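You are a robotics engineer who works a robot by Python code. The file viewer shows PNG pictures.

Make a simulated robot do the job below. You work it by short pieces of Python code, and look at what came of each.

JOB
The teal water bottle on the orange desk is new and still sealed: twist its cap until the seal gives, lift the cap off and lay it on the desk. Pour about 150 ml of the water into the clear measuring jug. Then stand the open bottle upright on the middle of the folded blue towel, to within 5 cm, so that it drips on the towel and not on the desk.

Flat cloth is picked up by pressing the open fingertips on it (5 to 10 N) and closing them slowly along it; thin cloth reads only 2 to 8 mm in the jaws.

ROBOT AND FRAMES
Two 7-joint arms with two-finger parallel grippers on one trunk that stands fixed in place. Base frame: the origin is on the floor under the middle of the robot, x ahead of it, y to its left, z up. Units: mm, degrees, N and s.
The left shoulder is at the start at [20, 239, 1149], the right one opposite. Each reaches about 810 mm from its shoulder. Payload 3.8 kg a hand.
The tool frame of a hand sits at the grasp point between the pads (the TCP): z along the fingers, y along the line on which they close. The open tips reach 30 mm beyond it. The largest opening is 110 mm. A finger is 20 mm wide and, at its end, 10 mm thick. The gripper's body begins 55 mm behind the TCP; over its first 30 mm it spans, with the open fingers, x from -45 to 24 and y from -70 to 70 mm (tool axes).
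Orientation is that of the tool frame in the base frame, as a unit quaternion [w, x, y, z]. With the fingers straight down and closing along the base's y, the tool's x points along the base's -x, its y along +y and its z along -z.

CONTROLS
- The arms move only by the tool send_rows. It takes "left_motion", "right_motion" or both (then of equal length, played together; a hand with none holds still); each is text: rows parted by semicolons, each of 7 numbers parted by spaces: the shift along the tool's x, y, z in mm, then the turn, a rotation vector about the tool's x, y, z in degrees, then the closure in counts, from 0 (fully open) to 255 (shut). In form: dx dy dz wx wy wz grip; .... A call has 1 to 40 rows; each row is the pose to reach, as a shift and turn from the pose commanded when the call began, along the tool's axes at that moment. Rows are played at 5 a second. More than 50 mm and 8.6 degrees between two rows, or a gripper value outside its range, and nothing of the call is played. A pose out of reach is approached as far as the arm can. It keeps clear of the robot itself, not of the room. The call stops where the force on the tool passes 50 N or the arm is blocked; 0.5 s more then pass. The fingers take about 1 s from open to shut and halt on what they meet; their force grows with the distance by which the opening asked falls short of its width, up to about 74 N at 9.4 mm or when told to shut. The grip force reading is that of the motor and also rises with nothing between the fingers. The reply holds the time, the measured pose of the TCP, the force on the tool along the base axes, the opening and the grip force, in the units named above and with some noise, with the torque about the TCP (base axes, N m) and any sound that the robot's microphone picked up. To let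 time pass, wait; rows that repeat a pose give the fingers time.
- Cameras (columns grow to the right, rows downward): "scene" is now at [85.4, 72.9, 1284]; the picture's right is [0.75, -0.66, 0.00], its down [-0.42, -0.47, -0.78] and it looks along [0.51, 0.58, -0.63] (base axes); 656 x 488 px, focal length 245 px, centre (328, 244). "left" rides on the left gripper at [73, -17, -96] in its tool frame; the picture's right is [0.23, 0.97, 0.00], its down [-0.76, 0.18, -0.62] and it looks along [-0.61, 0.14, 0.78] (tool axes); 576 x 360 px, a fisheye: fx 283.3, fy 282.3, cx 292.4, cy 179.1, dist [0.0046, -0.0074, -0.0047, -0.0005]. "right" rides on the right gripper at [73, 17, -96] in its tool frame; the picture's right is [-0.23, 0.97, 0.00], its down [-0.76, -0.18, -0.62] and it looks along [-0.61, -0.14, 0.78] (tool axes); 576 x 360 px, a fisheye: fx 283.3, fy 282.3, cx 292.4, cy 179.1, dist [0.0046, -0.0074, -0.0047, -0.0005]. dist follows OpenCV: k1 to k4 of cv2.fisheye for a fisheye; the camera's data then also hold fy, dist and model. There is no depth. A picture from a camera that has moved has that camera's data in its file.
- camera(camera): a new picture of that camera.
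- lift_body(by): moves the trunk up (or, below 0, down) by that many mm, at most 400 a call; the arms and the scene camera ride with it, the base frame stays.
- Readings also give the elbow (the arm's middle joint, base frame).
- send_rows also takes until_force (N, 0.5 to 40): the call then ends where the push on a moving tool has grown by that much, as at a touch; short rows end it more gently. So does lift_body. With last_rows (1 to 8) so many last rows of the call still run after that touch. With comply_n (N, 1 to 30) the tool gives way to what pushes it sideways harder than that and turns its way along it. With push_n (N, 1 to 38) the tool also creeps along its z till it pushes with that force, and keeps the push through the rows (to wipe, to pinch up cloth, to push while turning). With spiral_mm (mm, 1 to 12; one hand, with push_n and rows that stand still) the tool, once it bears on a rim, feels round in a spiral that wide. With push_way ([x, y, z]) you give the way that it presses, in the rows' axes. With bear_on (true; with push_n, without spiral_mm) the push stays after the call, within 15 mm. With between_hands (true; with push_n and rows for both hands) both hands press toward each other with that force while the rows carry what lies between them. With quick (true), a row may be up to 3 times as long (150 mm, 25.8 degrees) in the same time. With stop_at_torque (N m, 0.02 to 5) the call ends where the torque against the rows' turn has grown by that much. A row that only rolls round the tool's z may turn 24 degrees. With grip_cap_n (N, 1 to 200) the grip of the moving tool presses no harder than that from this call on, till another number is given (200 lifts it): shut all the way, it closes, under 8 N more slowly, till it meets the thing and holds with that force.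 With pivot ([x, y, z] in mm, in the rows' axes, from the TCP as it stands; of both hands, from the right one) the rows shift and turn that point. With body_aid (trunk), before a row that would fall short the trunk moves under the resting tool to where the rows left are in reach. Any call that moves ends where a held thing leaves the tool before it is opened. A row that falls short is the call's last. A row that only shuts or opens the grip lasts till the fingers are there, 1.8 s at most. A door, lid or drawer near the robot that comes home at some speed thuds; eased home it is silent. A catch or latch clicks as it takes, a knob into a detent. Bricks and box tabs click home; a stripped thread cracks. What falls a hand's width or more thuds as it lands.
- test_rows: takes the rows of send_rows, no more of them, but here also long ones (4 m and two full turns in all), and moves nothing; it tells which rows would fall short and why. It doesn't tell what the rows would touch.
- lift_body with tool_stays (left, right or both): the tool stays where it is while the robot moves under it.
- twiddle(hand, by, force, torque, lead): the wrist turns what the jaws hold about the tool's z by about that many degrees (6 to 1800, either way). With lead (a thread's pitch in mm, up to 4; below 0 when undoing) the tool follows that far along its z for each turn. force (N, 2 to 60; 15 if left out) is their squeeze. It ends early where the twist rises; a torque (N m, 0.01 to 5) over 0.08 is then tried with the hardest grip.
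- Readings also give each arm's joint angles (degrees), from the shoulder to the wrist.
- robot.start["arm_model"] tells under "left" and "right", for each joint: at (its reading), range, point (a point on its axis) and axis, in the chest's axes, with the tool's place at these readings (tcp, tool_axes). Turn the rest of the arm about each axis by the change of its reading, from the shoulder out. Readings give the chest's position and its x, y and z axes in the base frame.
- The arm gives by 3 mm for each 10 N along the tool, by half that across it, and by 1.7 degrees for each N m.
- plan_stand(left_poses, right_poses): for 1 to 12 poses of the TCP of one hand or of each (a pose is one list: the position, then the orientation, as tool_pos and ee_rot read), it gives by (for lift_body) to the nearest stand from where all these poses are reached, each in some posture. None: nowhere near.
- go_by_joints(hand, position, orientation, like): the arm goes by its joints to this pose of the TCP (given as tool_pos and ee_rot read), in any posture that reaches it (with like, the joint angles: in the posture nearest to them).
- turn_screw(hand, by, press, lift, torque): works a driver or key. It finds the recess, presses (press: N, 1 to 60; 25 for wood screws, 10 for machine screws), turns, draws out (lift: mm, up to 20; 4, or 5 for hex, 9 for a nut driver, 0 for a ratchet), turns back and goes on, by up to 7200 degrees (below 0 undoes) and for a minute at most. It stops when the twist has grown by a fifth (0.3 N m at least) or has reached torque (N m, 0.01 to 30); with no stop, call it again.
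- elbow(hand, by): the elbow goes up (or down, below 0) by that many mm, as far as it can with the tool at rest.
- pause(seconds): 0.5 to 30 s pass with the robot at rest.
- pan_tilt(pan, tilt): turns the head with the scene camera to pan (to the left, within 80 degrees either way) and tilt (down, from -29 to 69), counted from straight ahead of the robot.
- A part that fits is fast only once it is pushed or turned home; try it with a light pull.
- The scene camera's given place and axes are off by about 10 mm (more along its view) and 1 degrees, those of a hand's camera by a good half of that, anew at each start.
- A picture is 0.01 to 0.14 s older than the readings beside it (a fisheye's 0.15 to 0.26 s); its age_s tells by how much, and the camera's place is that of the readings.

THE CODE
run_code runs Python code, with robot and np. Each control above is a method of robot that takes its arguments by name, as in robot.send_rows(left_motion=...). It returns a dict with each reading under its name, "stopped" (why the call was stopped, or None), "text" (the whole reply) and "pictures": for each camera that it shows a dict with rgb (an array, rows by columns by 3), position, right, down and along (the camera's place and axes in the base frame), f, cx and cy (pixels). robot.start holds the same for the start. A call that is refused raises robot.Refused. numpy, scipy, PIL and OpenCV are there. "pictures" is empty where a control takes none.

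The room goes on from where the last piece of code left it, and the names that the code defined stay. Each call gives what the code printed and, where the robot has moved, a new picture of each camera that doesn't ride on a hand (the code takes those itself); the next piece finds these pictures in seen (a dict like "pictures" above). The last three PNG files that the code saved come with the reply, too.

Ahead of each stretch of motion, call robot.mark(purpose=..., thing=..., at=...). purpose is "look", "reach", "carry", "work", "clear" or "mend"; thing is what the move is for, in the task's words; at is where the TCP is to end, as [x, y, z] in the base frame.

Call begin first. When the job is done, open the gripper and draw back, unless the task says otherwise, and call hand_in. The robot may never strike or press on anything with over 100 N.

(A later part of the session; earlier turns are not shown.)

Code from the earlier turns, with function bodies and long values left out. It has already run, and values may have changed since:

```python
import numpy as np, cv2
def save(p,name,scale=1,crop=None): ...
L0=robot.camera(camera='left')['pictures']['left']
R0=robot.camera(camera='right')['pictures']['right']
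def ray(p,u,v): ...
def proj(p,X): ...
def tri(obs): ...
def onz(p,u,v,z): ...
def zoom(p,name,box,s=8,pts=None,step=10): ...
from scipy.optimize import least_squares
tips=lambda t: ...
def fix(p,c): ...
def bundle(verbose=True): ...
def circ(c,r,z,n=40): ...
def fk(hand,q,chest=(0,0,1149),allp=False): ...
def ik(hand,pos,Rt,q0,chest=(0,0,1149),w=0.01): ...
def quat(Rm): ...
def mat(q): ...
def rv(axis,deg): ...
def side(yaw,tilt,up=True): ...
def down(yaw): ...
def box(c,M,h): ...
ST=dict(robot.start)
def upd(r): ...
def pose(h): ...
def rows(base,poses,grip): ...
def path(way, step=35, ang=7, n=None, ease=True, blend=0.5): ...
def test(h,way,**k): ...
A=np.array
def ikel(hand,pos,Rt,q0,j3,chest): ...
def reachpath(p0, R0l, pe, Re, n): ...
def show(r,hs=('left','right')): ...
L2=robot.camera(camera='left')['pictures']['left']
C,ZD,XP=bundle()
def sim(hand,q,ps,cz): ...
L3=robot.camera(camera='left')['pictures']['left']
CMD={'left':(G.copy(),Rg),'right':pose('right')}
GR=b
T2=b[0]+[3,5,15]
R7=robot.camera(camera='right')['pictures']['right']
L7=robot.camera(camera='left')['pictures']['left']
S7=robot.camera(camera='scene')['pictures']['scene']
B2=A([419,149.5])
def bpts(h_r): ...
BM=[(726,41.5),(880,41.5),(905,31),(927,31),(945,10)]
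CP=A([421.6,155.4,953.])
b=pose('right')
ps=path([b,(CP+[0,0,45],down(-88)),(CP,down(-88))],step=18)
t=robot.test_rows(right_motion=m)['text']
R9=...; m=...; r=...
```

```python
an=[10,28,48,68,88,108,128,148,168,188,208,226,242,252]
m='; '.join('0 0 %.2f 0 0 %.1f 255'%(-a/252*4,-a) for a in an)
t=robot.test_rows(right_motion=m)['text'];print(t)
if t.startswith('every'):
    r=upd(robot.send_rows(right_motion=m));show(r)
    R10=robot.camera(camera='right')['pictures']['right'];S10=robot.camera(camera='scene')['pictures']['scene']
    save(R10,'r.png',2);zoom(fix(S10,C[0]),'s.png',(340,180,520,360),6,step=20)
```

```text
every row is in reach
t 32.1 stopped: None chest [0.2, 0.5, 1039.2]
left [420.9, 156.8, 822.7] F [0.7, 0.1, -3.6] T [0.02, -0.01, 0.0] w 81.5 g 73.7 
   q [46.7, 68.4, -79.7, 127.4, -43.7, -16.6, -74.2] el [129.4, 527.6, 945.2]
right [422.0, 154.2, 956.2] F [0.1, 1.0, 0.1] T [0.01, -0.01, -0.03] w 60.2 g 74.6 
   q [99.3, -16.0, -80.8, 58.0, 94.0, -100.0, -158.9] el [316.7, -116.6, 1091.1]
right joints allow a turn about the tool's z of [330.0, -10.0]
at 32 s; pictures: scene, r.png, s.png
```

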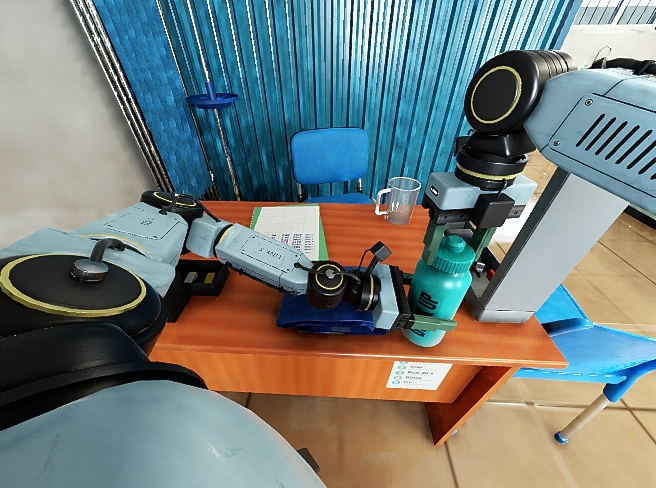

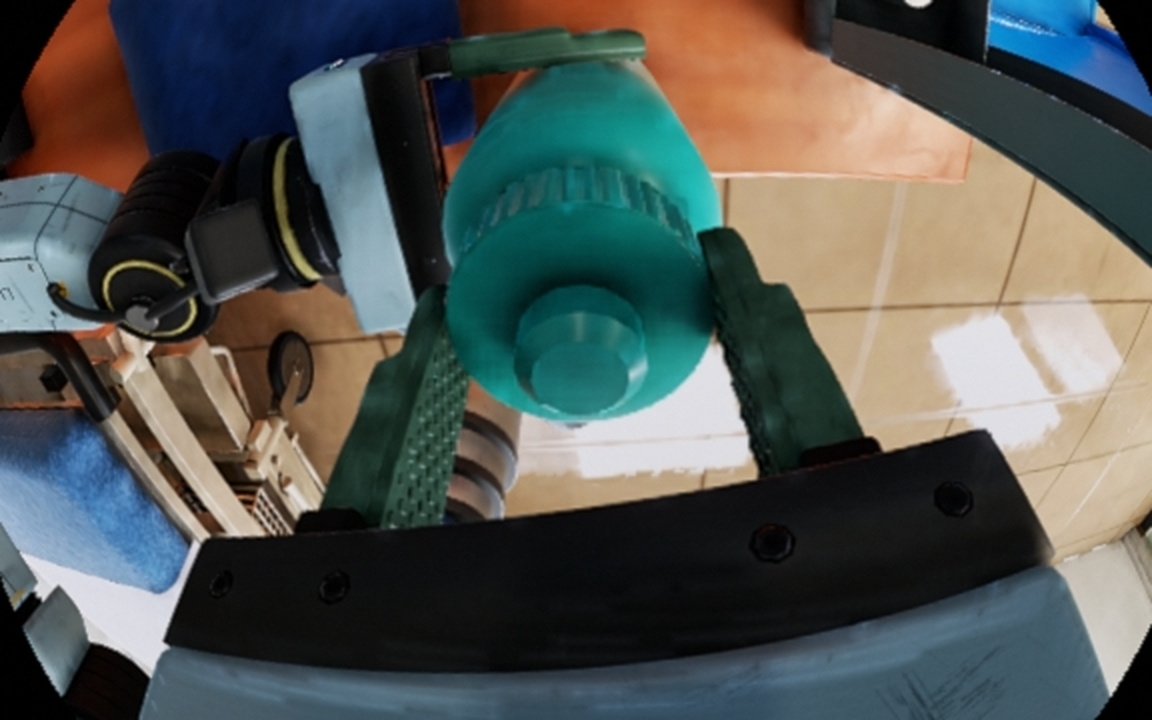

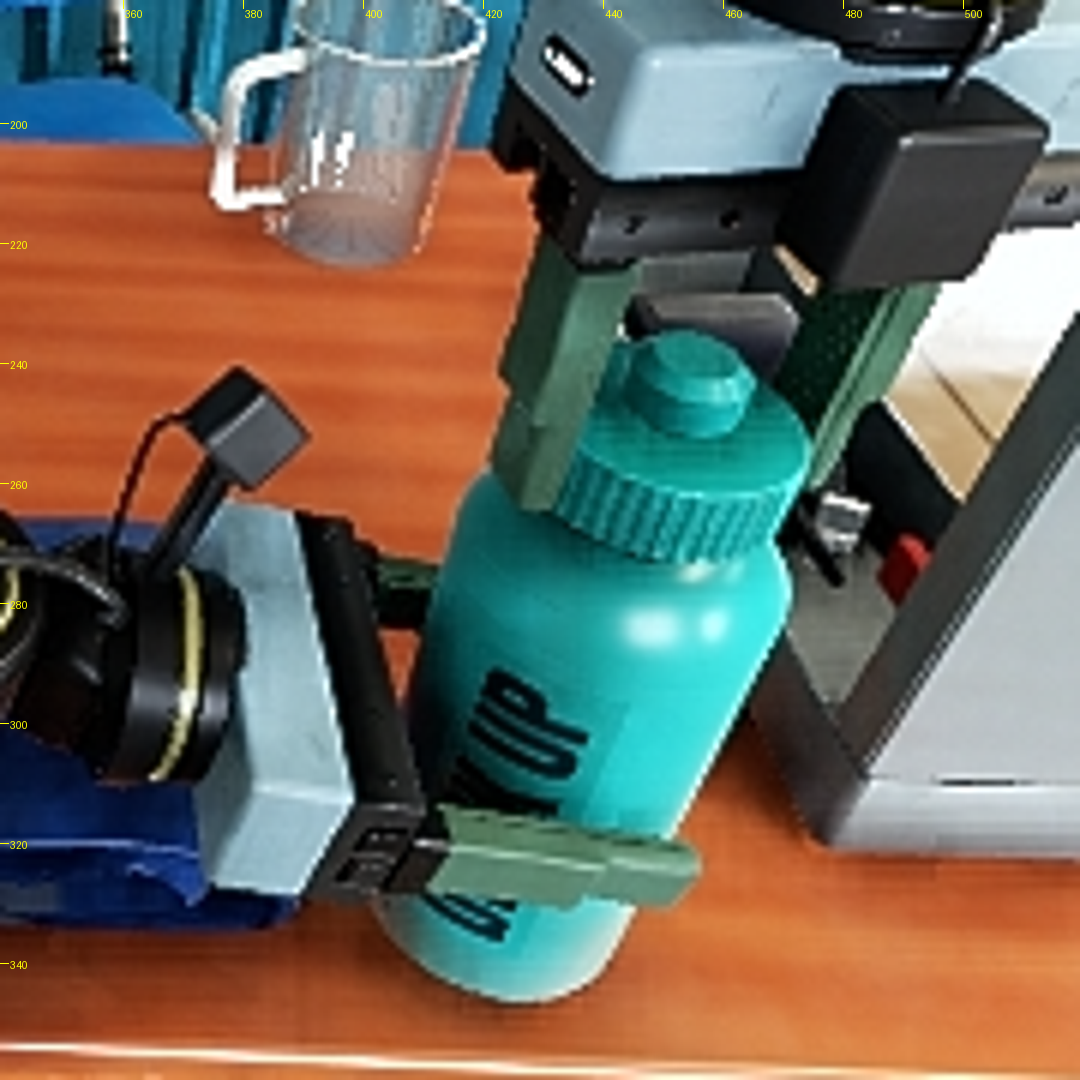

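```python
robot.mark(purpose='carry',thing='cap of the water bottle',at=[422,154,996])
m='; '.join('0 0 %.1f 0 0 0 255'%-d for d in(2,4,7,11,16,21,26,31,36,40))
r=upd(robot.send_rows(right_motion=m,until_force=6));show(r)
R11=robot.camera(camera='right')['pictures']['right'];S11=robot.camera(camera='scene')['pictures']['scene']
save(R11,'r.png',2);zoom(fix(S11,C[0]),'s.png',(340,180,520,360),6,bpts([(726,41.5),(880,41.5),(903,27),(923,27)]),step=20)
```

```text
t 34.6 stopped: None chest [0.1, 0.6, 1038.9]
left [420.9, 156.8, 822.7] F [0.3, 0.1, -3.6] T [0.03, 0.02, -0.01] w 81.5 g 73.6 
   q [46.8, 68.4, -79.8, 127.4, -43.5, -16.6, -74.3] el [129.4, 527.6, 945.2]
right [420.4, 154.1, 995.9] F [-0.3, 0.4, 0.4] T [-0.02, -0.01, -0.03] w 60.2 g 73.6 
   q [104.0, -17.4, -79.4, 53.8, 97.1, -102.7, -160.7] el [309.0, -115.1, 1116.0]
right joints allow a turn about the tool's z of [340.0, -10.0]
at 35 s; pictures: scene, r.png, s.png
```

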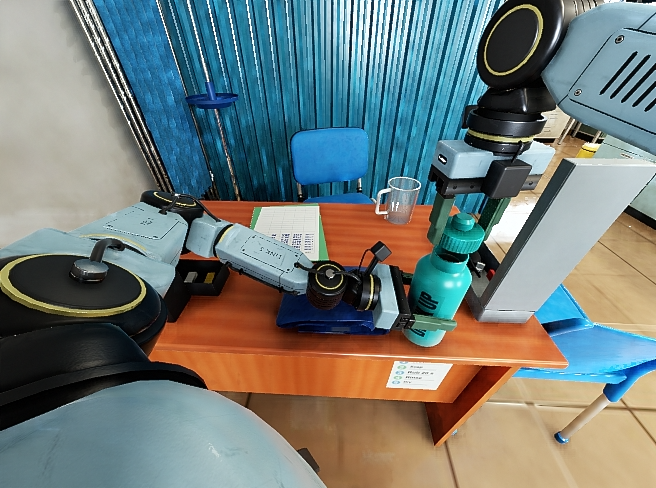

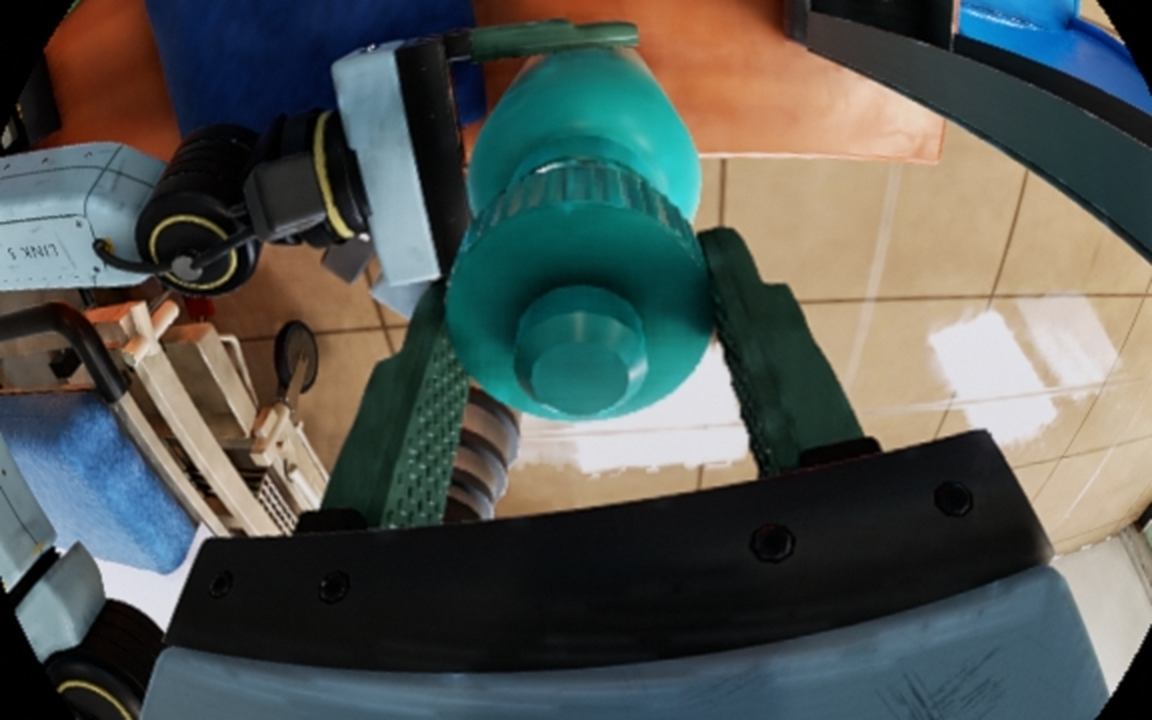

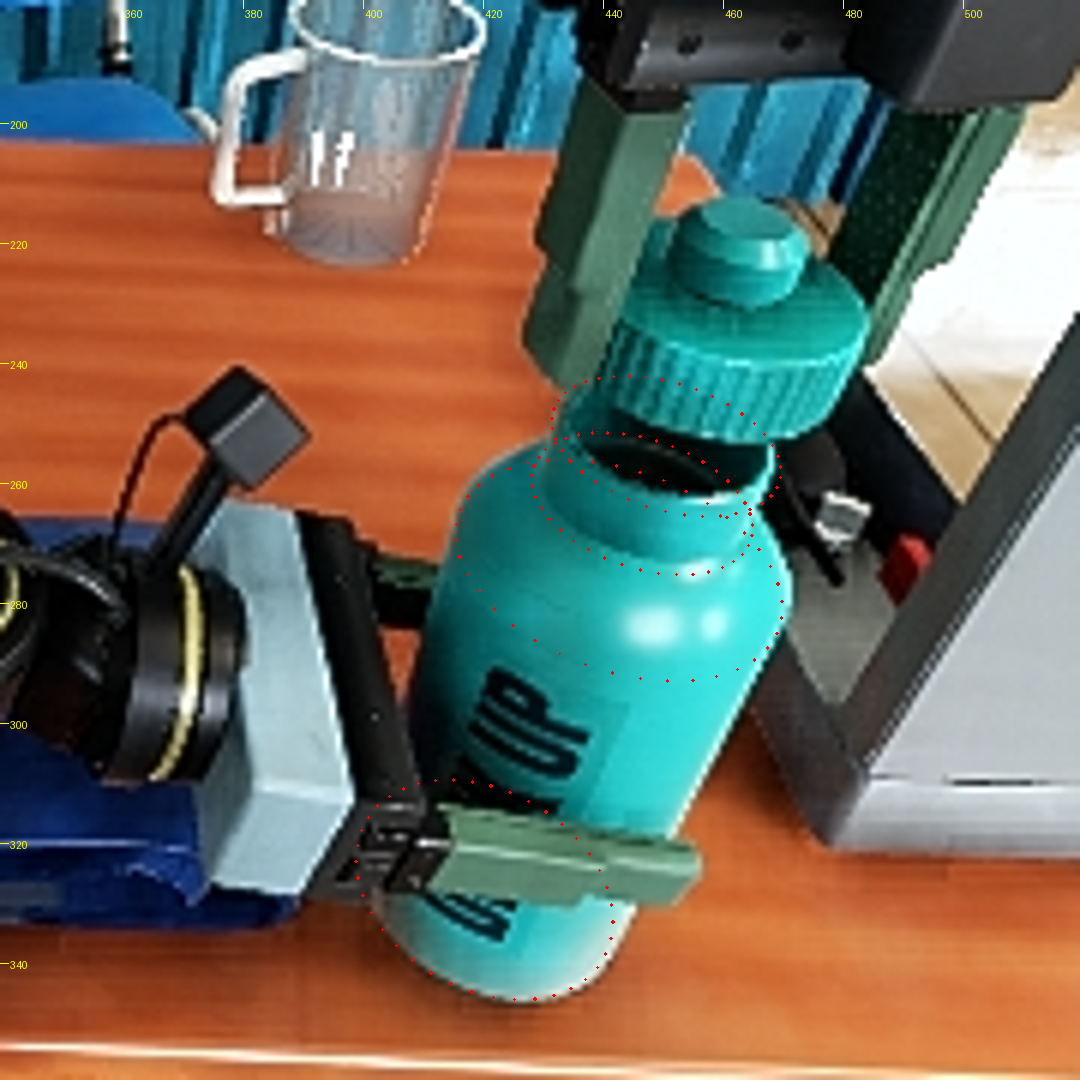

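```python
f=lambda p,i:fix(p,C[i])
print('h top',tri([(f(S7,0),378.5,193),(f(L2,1),110,39),(f(L0,1),319,210),(f(R0,2),515.5,121.5)]))
print('h bot',tri([(f(S7,0),376.5,212.7),(f(L2,1),120.5,101),(f(L3,1),30,137),(f(L0,1),316.5,190.3),(f(R9,2),555,121)]))
J=A([758,442.5])
jp=np.vstack([circ(J,47.5,845),circ(J,42,718),circ(J,44,750)])
zoom(f(L2,1),'l.png',(90,0,210,120),8,jp);zoom(f(L3,1),'l2.png',(0,0,160,160),6,jp);zoom(f(R9,2),'r.png',(480,105,576,230),8,jp)
```

```text
h top (array([679.5, 475.5, 831.3]), [3.8, 3.1, 0.9, 1.2])
h bot (array([671.7, 472.4, 765.7]), [4.7, 1.3, 5.6, 5.3, 10.5])
at 35 s; pictures: l.png, l2.png, r.png
```

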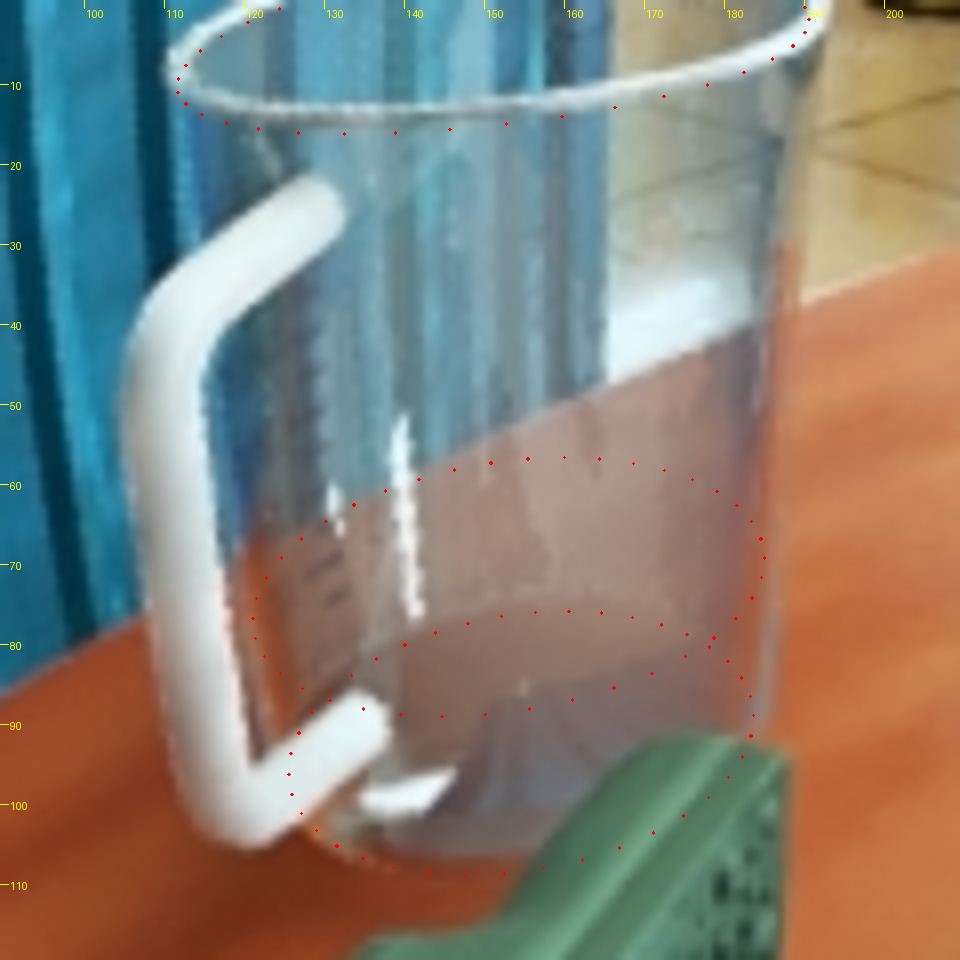

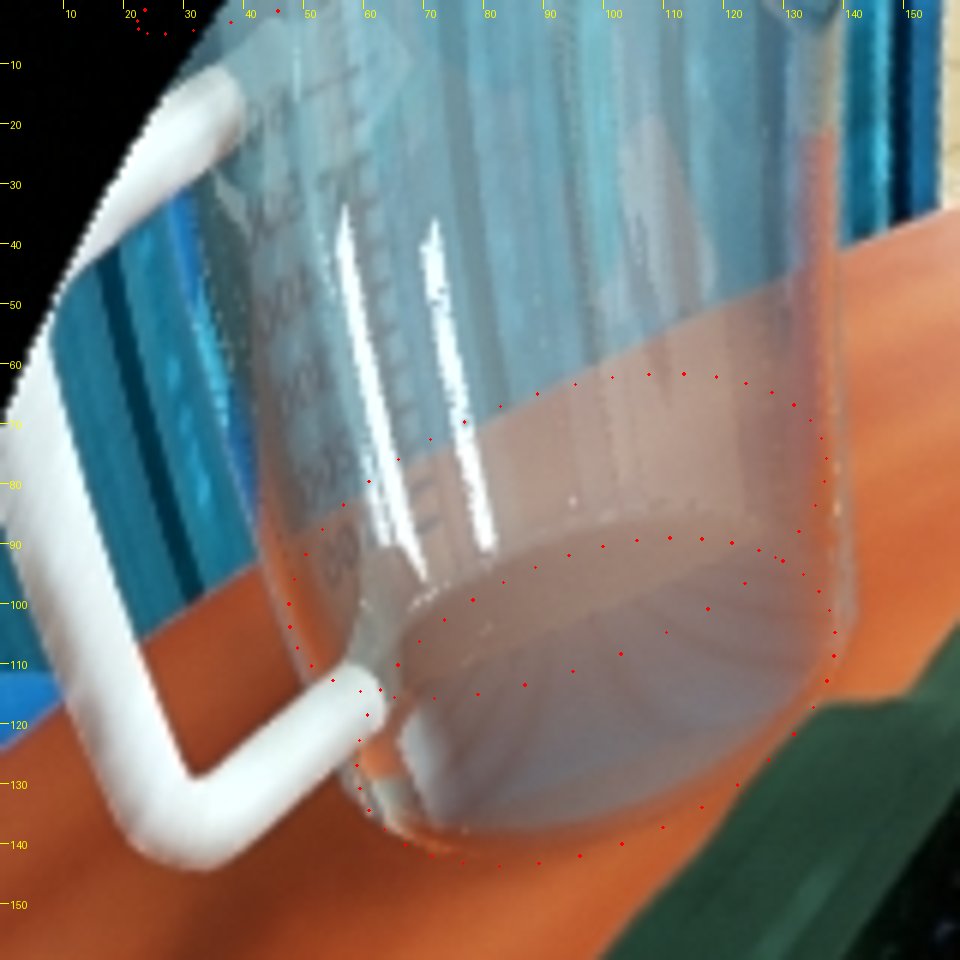

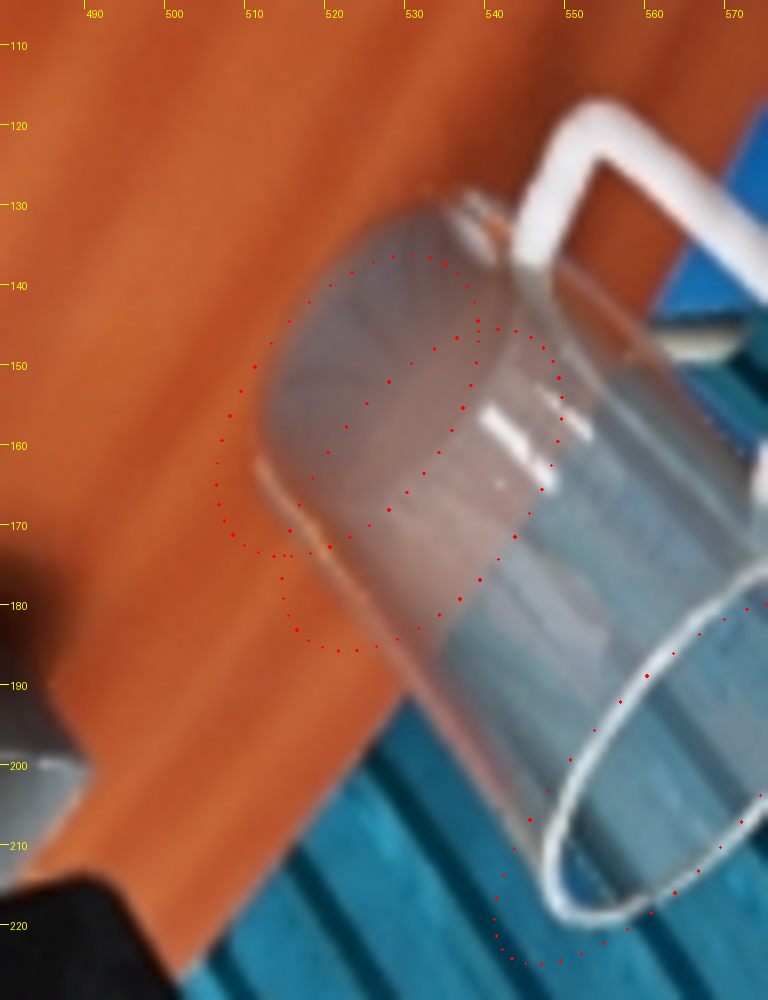

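```python
print(R11['position'],pose('right')[0])
b=pose('left');d=R11['position'][:2]-pose('right')[0][:2];d/=np.linalg.norm(d);print(np.degrees(np.arctan2(d[1],d[0])))
assert 30<np.degrees(np.arctan2(d[1],d[0]))<56
e=b[0]+np.r_[52*d,10]
robot.mark(purpose='carry',thing='teal water bottle',at=[700,580,890])
ps=path([b,(e,b[1])],n=4)
r=upd(robot.send_rows(left_motion=rows(b,ps,255)));show(r,['left'])
R12=robot.camera(camera='right')['pictures']['right'];S12=robot.camera(camera='scene')['pictures']['scene']
BM=[(726,41.5),(882,41.5),(905,24),(925,23.5)]
def gam(p,g=.5):
    q=dict(p);q['rgb']=(255*(p['rgb']/255.)**g).astype(np.uint8);return q
zoom(gam(f(R12,2)),'r.png',(210,0,370,110),7,bpts(BM));zoom(gam(f(S12,0),.7),'s.png',(380,190,480,330),7,bpts(BM),step=20)
```

```text
[ 476.1  203.  1091.9] [420.4 154.1 995.9]
41.28046057093371
t 35.9 stopped: None chest [0.2, 0.7, 1038.9]
left [459.9, 190.1, 831.1] F [0.5, -0.4, -3.3] T [0.0, 0.0, 0.0] w 81.5 g 73.3 
   q [43.2, 68.7, -69.7, 119.7, -48.8, -6.3, -66.2] el [123.3, 529.2, 942.5]
left joints allow a turn about the tool's z of [140.0, -360.0]
at 36 s; pictures: scene, r.png, s.png
```

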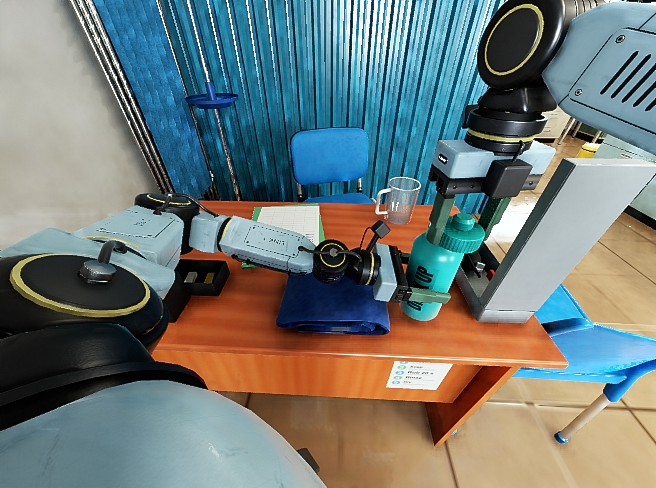

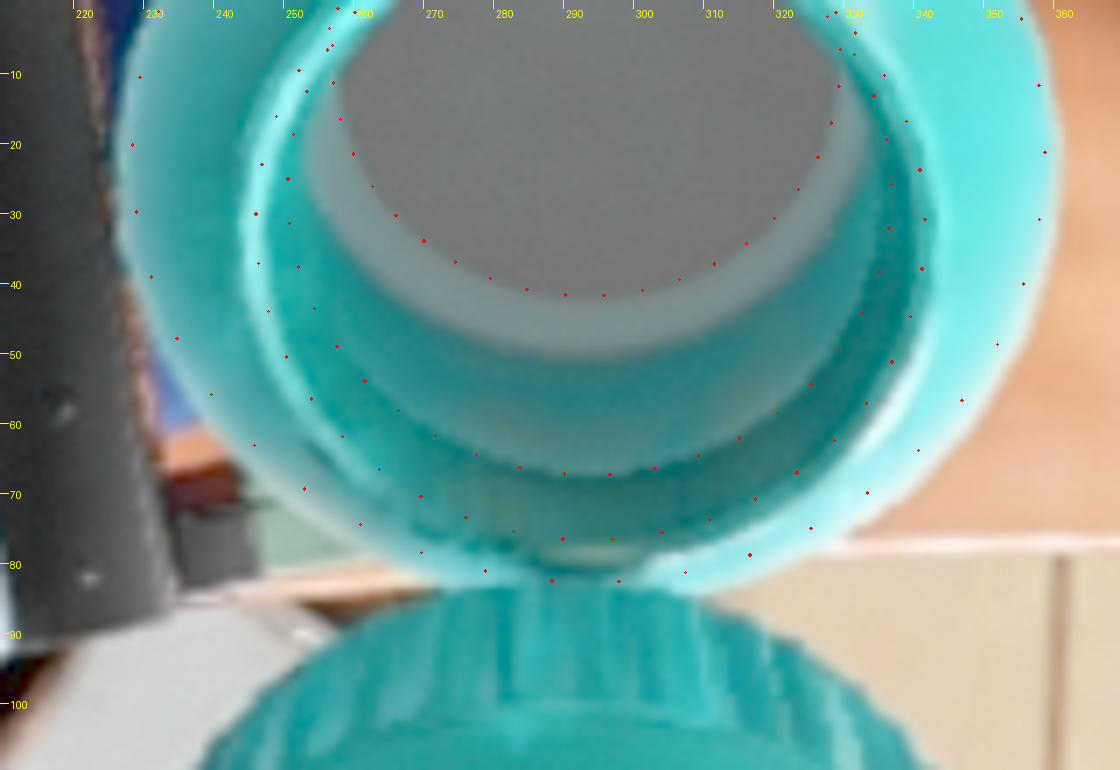

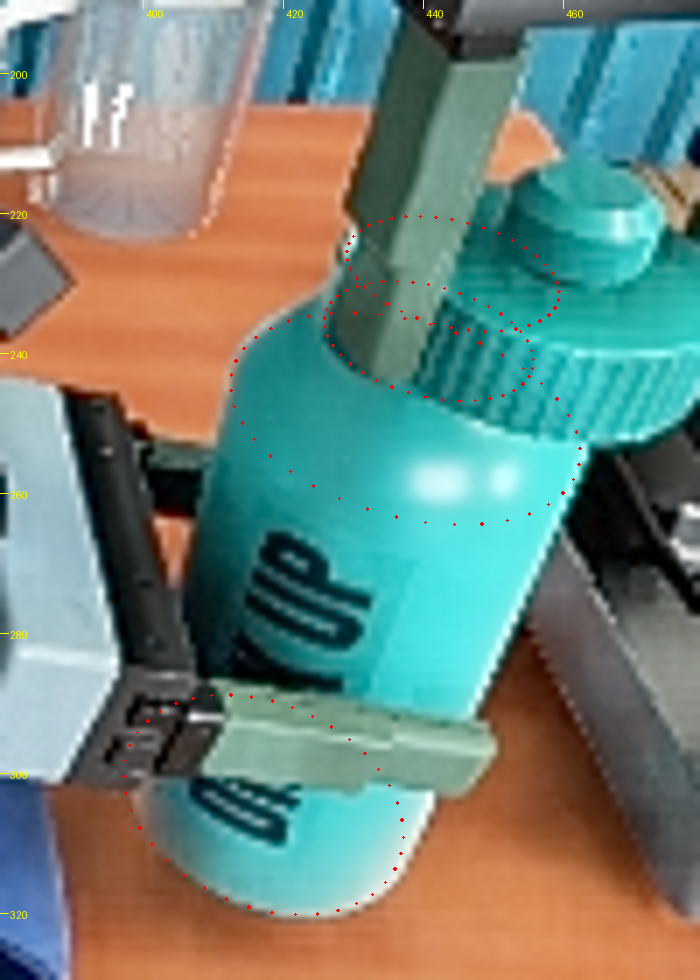

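```python
for z in(770,780,790,800): print(z,proj(f(R12,2),bpts([(z,40.3)]))[:,1].max().round(1),end='; ')
rim=[(f(L2,1),[(111.5,8),(120,12),(135,13),(150,12.5),(170,10),(185,6),(191.5,1.5),(118,1)]),(f(R0,2),[(486,163),(495,173.5),(518.5,150),(511,138.5),(492,148.5),(512,165)]),(f(S7,0),[(388.7,182),(402,177),(419.7,185),(407,189.8)]),(f(L0,1),[(279,227),(296,221.7),(316,231)])]
sides=[(f(L3,1),[(139,30),(141.5,100),(43,92),(50,110)]),(f(L2,1),[(189.3,30),(186,90),(118.5,68)])]
def jres(x):
    o=[]
    for p,uv in rim:
        c=proj(p,circ(x[:2],x[3],x[2],1500))
        o+=[np.linalg.norm(c-q,axis=1).min() for q in uv]
    for p,uv in sides:
        for q in uv:
            c,d=ray(p,*q);t=(x[:2]-c[:2])@d[:2]/(d[:2]@d[:2]);X=c+t*d
            o.append((np.linalg.norm(X[:2]-x[:2])-np.interp(X[2],[718,x[2]],[x[4],x[3]+.7]))/t*283)
    return o
s=least_squares(jres,[756,442,846,47,43],diff_step=1e-3*A([.3,.5,.3,5,5]));print('\njug',s.x,np.round(s.fun,1))
J=s.x[:2];JZ=s.x[2]
m_t=GR[1].T@(np.r_[B2,926]-GR[0])
YAW=21;aa=A([np.cos(np.radians(YAW)),np.sin(np.radians(YAW)),0]);nn=A([-aa[1],aa[0],0])
def upright(yaw): return rv([0,0,1],yaw+45)@GR[1]
def pourpose(th,n_lip,z_lip,da=0):
    Q=rv(aa,th);Rr=Q@upright(YAW);lip=np.r_[J,z_lip]+n_lip*nn+da*aa
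    return lip+24*(Q@nn)-Rr@m_t,Rr
hand_t=np.vstack([box(A([0,0,-77.]),np.eye(3),A([24,64,23])),box(A([0,50,-12.]),np.eye(3),A([12,9,43])),box(A([0,-50,-12.]),np.eye(3),A([12,9,43])),box(A([-35,0,-85.]),np.eye(3),A([12,25,25])),box(A([82,-19,-110.]),np.eye(3),A([20,20,20]))]+[circ([0,0],rr,-z,16) for z,rr in((120,40),(150,50),(190,60),(230,55))])
bot_t=np.vstack([(circ(B2,np.interp(z,[716,884,905,926],[41.5,41.5,24,24]),z,36)-GR[0])@GR[1] for z in np.arange(716,927,5)])
hd=A([-79,33.,0]);hd/=np.linalg.norm(hd)
jug=np.vstack([circ(J,49,z,48) for z in np.linspace(720,JZ+2,16)]+[[np.r_[J,z]+hd*rr] for rr in(55,65,75,85,92) for z in np.linspace(750,840,12)])
from scipy.spatial import cKDTree
KJ=cKDTree(jug)
clr=lambda P:[round(float(KJ.query(t@P[1].T+P[0])[0].min())) for t in(hand_t,bot_t)]
b=pose('left')
way=[b,(A([530,280,875.]),upright(-25)),(A([600,480,895.]),rv(aa,10)@upright(12)),(A([655,590,895.]),rv(aa,35)@upright(YAW)),pourpose(62,45,JZ+68)]
pl=path(way,step=30,ang=6)
pp=path([way[-1],pourpose(78,20,JZ+38),pourpose(90,18,JZ+30),pourpose(96,18,JZ+28)],ang=5,blend=0)
for P,(q,e,el) in zip(pl+pp,sim('left',A(ST['left_joint angles']),pl+pp,1039)): print(P[0].round(),clr(P),q.round(),round(e,1),el.round())
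print(len(pl),robot.test_rows(left_motion=rows(b,(pl+pp)[-40:],255))['text'])
```

```text
770 48.0; 780 50.0; 790 52.1; 800 54.3; 
jug [757.76 441.29 848.47  48.33  44.02] [ 0.3  0.5  0.4  0.1  0.3  0.4  0.1  0.1  0.   0.4  0.1  0.3  0.2  0.3  0.2  0.5  0.5  0.   0.5  0.3  0.   0.2  0.1 -0.1 -0.4 -0.5  0.   0.7]
[467. 200. 836.] [267, 288] [ 45.  69. -71. 119. -47.  -8. -66.] 0.0 [126. 531. 947.]
[482. 218. 845.] [242, 266] [ 50.  71. -74. 119. -42. -10. -68.] 0.1 [127. 533. 958.]
[498. 240. 855.] [214, 239] [ 54.  72. -78. 118. -36. -13. -71.] 0.1 [128. 536. 969.]
[514. 263. 864.] [187, 212] [ 59.  73. -80. 116. -30. -16. -75.] 0.0 [129. 538. 978.]
[527. 287. 871.] [163, 187] [ 62.  73. -82. 115. -25. -19. -78.] 0.0 [129. 539. 985.]
[540. 312. 877.] [142, 162] [ 64.  74. -84. 114. -20. -22. -81.] 0.0 [128. 540. 991.]
[550. 338. 881.] [122, 139] [ 66.  74. -85. 112. -17. -25. -83.] 0.0 [128. 541. 995.]
[560. 366. 884.] [99, 113] [ 68.  74. -86. 110. -14. -28. -86.] 0.0 [128. 541. 998.]
[570. 393. 886.] [83, 87] [ 69.  74. -86. 107. -11. -30. -88.] 0.0 [ 129.  541. 1000.]
[579. 421. 889.] [76, 64] [ 71.  74. -87. 104.  -9. -33. -90.] 0.0 [ 133.  540. 1001.]
[589. 448. 891.] [74, 45] [ 72.  73. -87. 101.  -7. -35. -93.] 0.0 [ 138.  538. 1002.]
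[600. 474. 893.] [59, 33] [ 73.  72. -88.  97.  -5. -37. -96.] 0.0 [ 145.  535. 1002.]
[611. 500. 894.] [37, 31] [ 74.  70. -88.  92.  -5. -37. -99.] 0.0 [ 153.  532. 1002.]
[623. 525. 895.] [22, 40] [  75.   68.  -89.   86.   -5.  -37. -103.] 0.0 [ 163.  527. 1001.]
[634. 548. 895.] [36, 54] [  76.   66.  -90.   80.   -5.  -36. -106.] 0.0 [ 174.  521. 1001.]
[646. 566. 894.] [50, 65] [  77.   63.  -92.   74.   -7.  -35. -110.] 0.0 [ 187.  514. 1000.]
[657. 579. 893.] [55, 73] [  78.   61.  -93.   68.   -8.  -34. -113.] 0.0 [199. 505. 998.]
[667. 587. 892.] [51, 75] [  78.   58.  -94.   63.  -10.  -33. -116.] 0.0 [212. 496. 996.]
[677. 590. 889.] [45, 66] [  79.   55.  -96.   58.  -12.  -32. -118.] 0.0 [224. 486. 994.]
[686. 590. 887.] [40, 55] [  79.   52.  -98.   54.  -13.  -32. -121.] 0.0 [235. 476. 992.]
[694. 590. 885.] [37, 45] [  79.   50.  -99.   50.  -15.  -31. -123.] 0.0 [245. 466. 990.]
[698. 591. 884.] [36, 41] [  79.   48. -100.   47.  -16.  -31. -124.] 0.0 [251. 460. 989.]
[699. 588. 884.] [35, 37] [  79.   48. -100.   48.  -16.  -31. -126.] 0.0 [252. 459. 989.]
[701. 584. 885.] [32, 31] [  80.   47. -101.   48.  -16.  -33. -128.] 0.0 [254. 457. 990.]
[703. 578. 886.] [31, 23] [  80.   47. -103.   48.  -16.  -34. -132.] 0.0 [257. 454. 991.]
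[705. 573. 887.] [29, 16] [  81.   46. -104.   48.  -16.  -35. -135.] 0.0 [260. 451. 992.]
[706. 570. 892.] [30, 14] [  81.   46. -106.   48.  -16.  -36. -138.] 0.0 [261. 450. 995.]
[706. 569. 898.] [33, 15] [  82.   46. -107.   49.  -16.  -37. -142.] 0.0 [262. 450. 998.]
[707. 567. 904.] [36, 15] [  84.   46. -109.   49.  -16.  -38. -146.] 0.0 [ 262.  450. 1002.]
[708. 565. 911.] [39, 17] [  85.   46. -110.   50.  -16.  -39. -149.] 0.0 [ 263.  451. 1006.]
[708. 564. 914.] [40, 18] [  85.   46. -110.   50.  -16.  -39. -151.] 0.0 [ 263.  451. 1008.]
22 every row is in reach
at 36 s; pictures: scene
```

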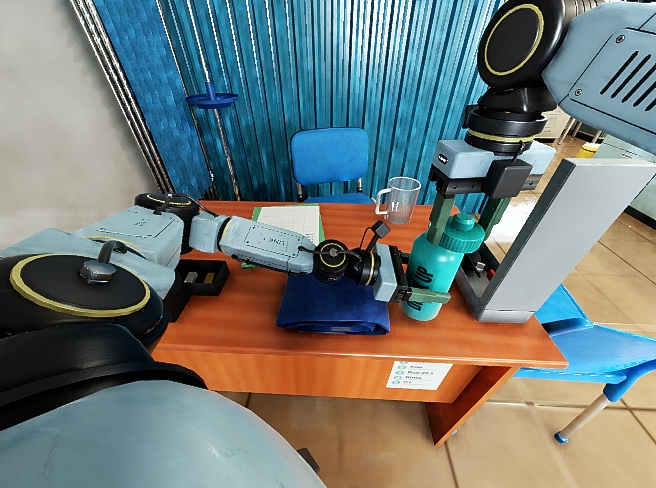

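```python
bl=pose('left');br=pose('right')
W1=(A([575,440,900.]),upright(5))
pl=path([bl,(A([525,275,872.]),upright(-27)),W1],n=16)
CD=A([438,166,766.])
yr=-88+322
pr=[br]*5+path([br,(CD,down(yr-15))],n=11)
ml=rows(bl,pl,255);mr=rows(br,pr,255)
rh=np.vstack([hand_t,circ([0,0],31,33)])
print([round(float(cKDTree(np.vstack([hand_t,bot_t])@a[1].T+a[0]).query(rh@c[1].T+c[0])[0].min())) for a,c in zip(pl,pr)])
t=robot.test_rows(left_motion=ml,right_motion=mr)['text'];t2=robot.test_rows(right_motion=rows(br,pr+[(CD-[0,0,20],pr[-1][1])],255),left_motion=rows(bl,pl+pl[-1:],255))['text'];print(t,t2)
if t.startswith('every') and t2.startswith('every'):
    robot.mark(purpose='carry',thing='cap of the water bottle',at=[438,166,752])
    r=upd(robot.send_rows(left_motion=ml,right_motion=mr));show(r)
    R13=robot.camera(camera='right')['pictures']['right'];L13=robot.camera(camera='left')['pictures']['left'];save(R13,'r.png',2);save(L13,'l.png',2)
```

```text
[12, 21, 39, 52, 65, 76, 73, 67, 72, 73, 61, 63, 77, 91, 102, 108]
every row is in reach every row is in reach
t 39.7 stopped: None chest [2.1, 0.7, 1040.7]
left [573.6, 440.0, 902.9] F [0.4, 0.2, -4.7] T [-0.01, 0.02, -0.04] w 81.5 g 73.3 
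   q [67.2, 75.8, -82.1, 105.2, -9.7, -34.3, -82.8] el [121.1, 542.5, 1004.3]
right [438.7, 165.3, 767.3] F [0.6, 0.3, 0.1] T [0.0, 0.0, -0.01] w 60.2 g 73.8 
   q [80.5, -19.4, -93.2, 50.3, 83.4, -84.3, -148.7] el [309.9, -102.6, 989.6]
left joints allow a turn about the tool's z of [100.0, -360.0]
right joints allow a turn about the tool's z of [320.0, -20.0]
at 40 s; pictures: scene, r.png, l.png
```

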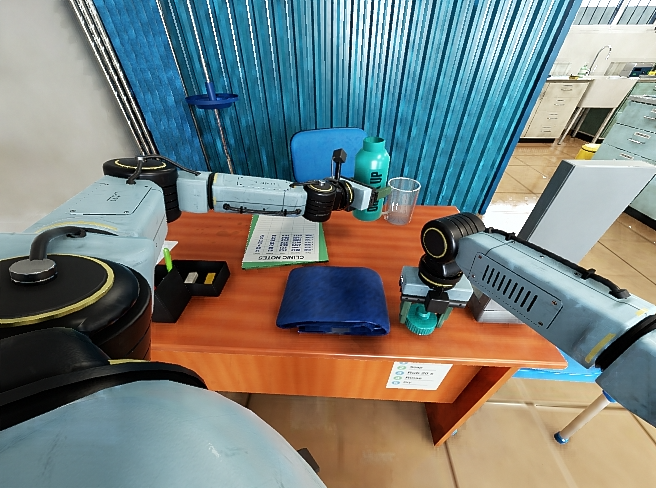

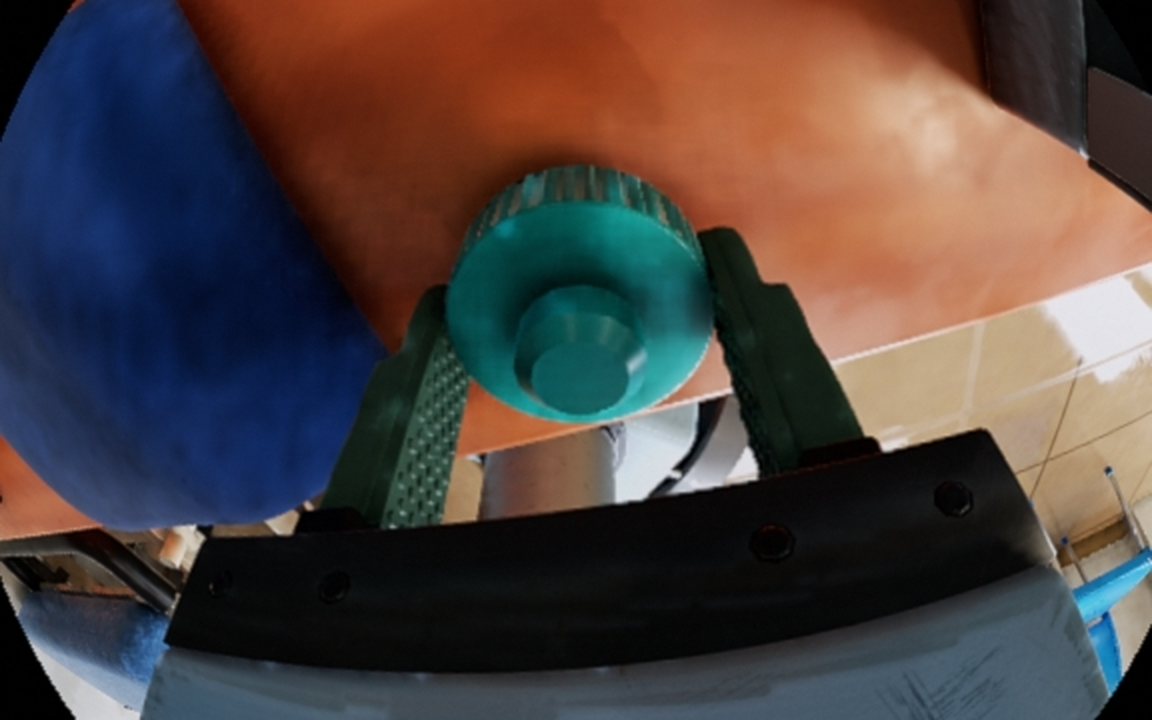

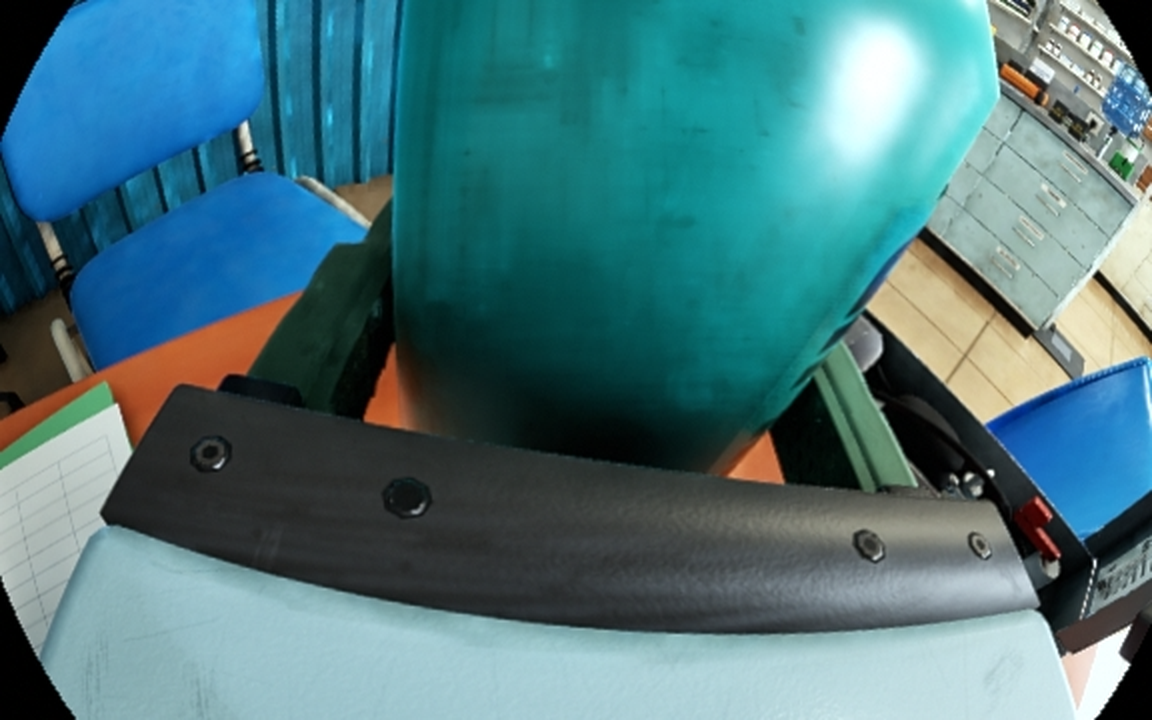

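```python
m='; '.join('0 0 %.1f 0 0 0 255'%d for d in(4,8,11,13,15,17,19,21,23))
r=upd(robot.send_rows(right_motion=m,until_force=3));show(r,['right'])
if r['stopped']:
    robot.mark(purpose='clear',thing='cap of the water bottle',at=[400,0,930])
    r=upd(robot.send_rows(right_motion='0 0 0 0 0 0 65'));show(r,['right'])
    R14=robot.camera(camera='right')['pictures']['right'];save(R14,'r.png',2)
```

```text
t 41.6 stopped: stopped in row 7 (right hand): the force on the tool changed by as much as was asked; the commanded pose now lies on the row's line, as far along as the tool got chest [2.2, 0.7, 1040.7]
right [439.0, 165.7, 752.2] F [0.2, 0.2, 0.9] T [-0.02, -0.03, 0.0] w 60.2 g 73.9 
   q [78.9, -20.1, -93.8, 48.2, 82.4, -83.1, -149.9] el [307.9, -102.0, 980.6]
right joints allow a turn about the tool's z of [320.0, -20.0]
stopped in row 7 (right hand) the force on the tool changed by as much as was asked; the commanded pose now lies on the row's line, as far along as the tool got
t 42.1 stopped: None chest [2.2, 0.7, 1040.7]
right [439.2, 165.8, 751.9] F [-0.3, 0.0, 0.6] T [-0.02, -0.01, 0.0] w 82.1 g 0.0 
   q [78.9, -20.2, -93.9, 48.0, 82.4, -83.1, -150.0] el [305.9, -100.8, 981.0]
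left_mean force [-0.26, 0.17, -4.46]
right_mean force [0.18, 0.09, 0.65]
right joints allow a turn about the tool's z of [320.0, -20.0]
at 42 s; pictures: scene, r.png
```

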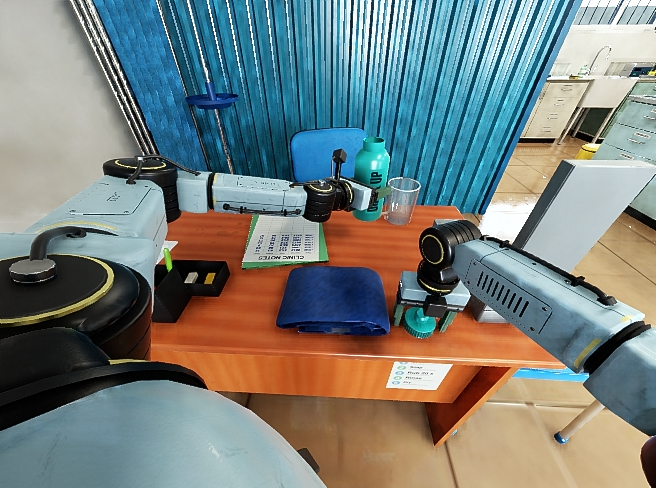

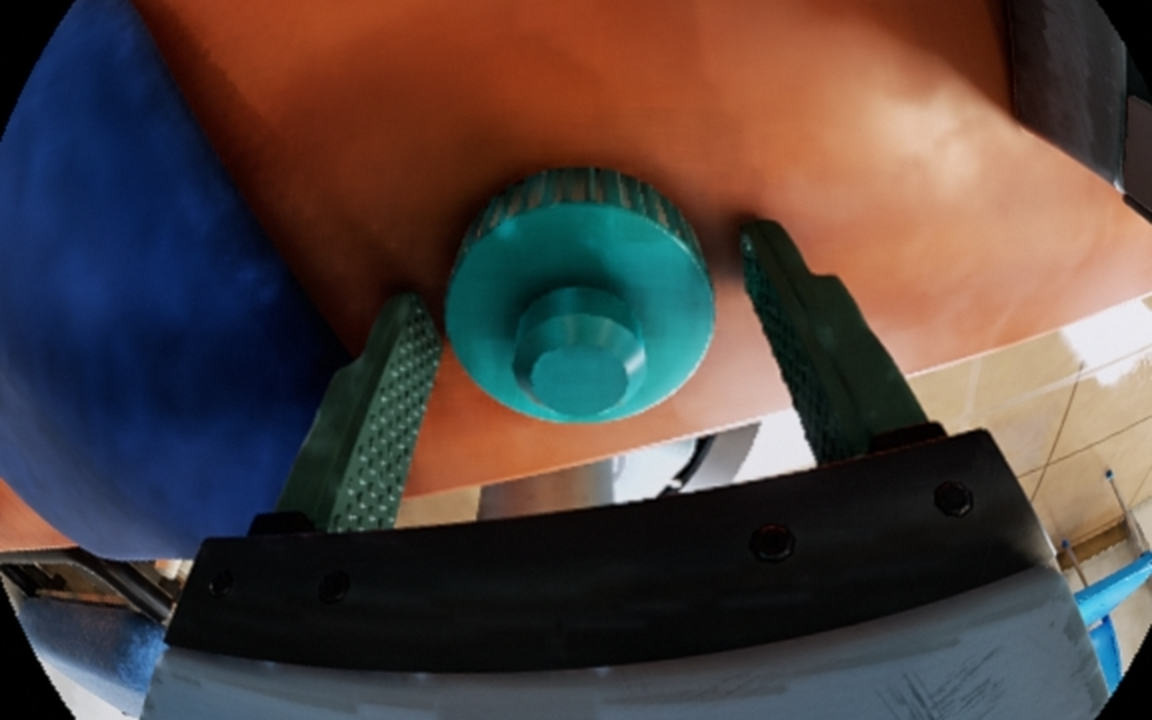

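```python
bl=pose('left');br=pose('right')
pl=path([bl,(A([635,590,902.]),rv(aa,25)@upright(YAW)),pourpose(60,50,JZ+70),pourpose(75,22,JZ+45)],step=26,ang=5)
pr=path([br,(br[0]+[0,0,65],br[1]),(A([510,228,855.]),side(40,22))],step=25,ang=7)
print(len(pl),len(pr),[clr(P) for P in pl])
gr=[65,65,65,50,35,20]+[0]*(len(pl)-6)
pr+=pr[-1:]*(len(pl)-len(pr))
ml=rows(bl,pl,255);mr=rows(br,pr,gr)
for (q,e,el),P in list(zip(sim('right',A(ST['right_joint angles']),pr,1040),pr))[:15:2]: print(P[0].round(),q.round(),round(e,1),el.round())
t=robot.test_rows(left_motion=ml,right_motion=mr)['text'];print(t)
if t.startswith('every') and min(min(clr(P)) for P in pl)>=15:
    robot.mark(purpose='carry',thing='teal water bottle, to the measuring jug',at=pl[-1][0].round().tolist())
    r=upd(robot.send_rows(left_motion=ml,right_motion=mr));show(r)
    R15=robot.camera(camera='right')['pictures']['right'];S15=robot.camera(camera='scene')['pictures']['scene'];L15=robot.camera(camera='left')['pictures']['left']
    BM=[(726,41.5),(884,41.5),(905,24),(926,24)]
    jp=np.vstack([circ(J,48.3,JZ),circ(J,44,719),bpts(BM)])
    zoom(f(R15,2),'r.png',(180,0,420,180),5,jp,step=20);zoom(f(S15,0),'s.png',(310,130,440,240),8,jp);save(L15,'l.png',2)
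```

```text
18 14 [[87, 55], [79, 44], [59, 40], [43, 45], [40, 56], [54, 71], [66, 82], [71, 87], [67, 86], [60, 82], [52, 76], [45, 66], [41, 56], [38, 46], [35, 37], [32, 29], [29, 22], [28, 19]]
[439. 166. 763.] [  80.  -20.  -93.   49.   83.  -84. -150.] 0.0 [ 308. -101.  987.]
[441. 167. 804.] [  84.  -18.  -91.   53.   84.  -86. -148.] 0.0 [ 315. -109. 1009.]
[451. 176. 823.] [  86.  -14.  -90.   62.   79.  -80. -142.] 0.0 [ 324. -130. 1017.]
[465. 189. 831.] [  86.  -10.  -91.   71.   69.  -70. -134.] 0.0 [ 331. -153. 1015.]
[479. 201. 839.] [  84.   -7.  -93.   78.   55.  -61. -126.] 0.0 [ 334. -168. 1007.]
[494. 214. 846.] [  81.   -6.  -94.   81.   36.  -54. -116.] 0.0 [ 334. -177.  988.]
[507. 225. 853.] [  76.   -5.  -93.   80.   16.  -49. -107.] 0.0 [ 328. -180.  961.]
[510. 228. 855.] [  75.   -5.  -93.   80.   11.  -48. -105.] 0.0 [ 326. -179.  954.]
every row is in reach
t 46.0 stopped: None chest [2.2, 0.8, 1040.8]
left [705.1, 574.2, 887.9] F [-0.4, 0.3, -4.3] T [-0.05, 0.0, 0.04] w 81.5 g 74.0 
   q [78.4, 46.6, -98.9, 47.8, -17.5, -34.3, -136.2] el [256.2, 450.9, 980.2]
right [508.9, 228.0, 853.0] F [-0.6, -0.8, 0.5] T [0.01, -0.01, 0.02] w 109.4 g 0.1 
   q [76.2, -5.5, -95.2, 80.0, 11.2, -47.8, -102.4] el [328.5, -180.1, 962.4]
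left joints allow a turn about the tool's z of [60.0, -360.0]
right joints allow a turn about the tool's z of [110.0, -130.0]
at 46 s; pictures: scene, r.png, s.png, l.png
```

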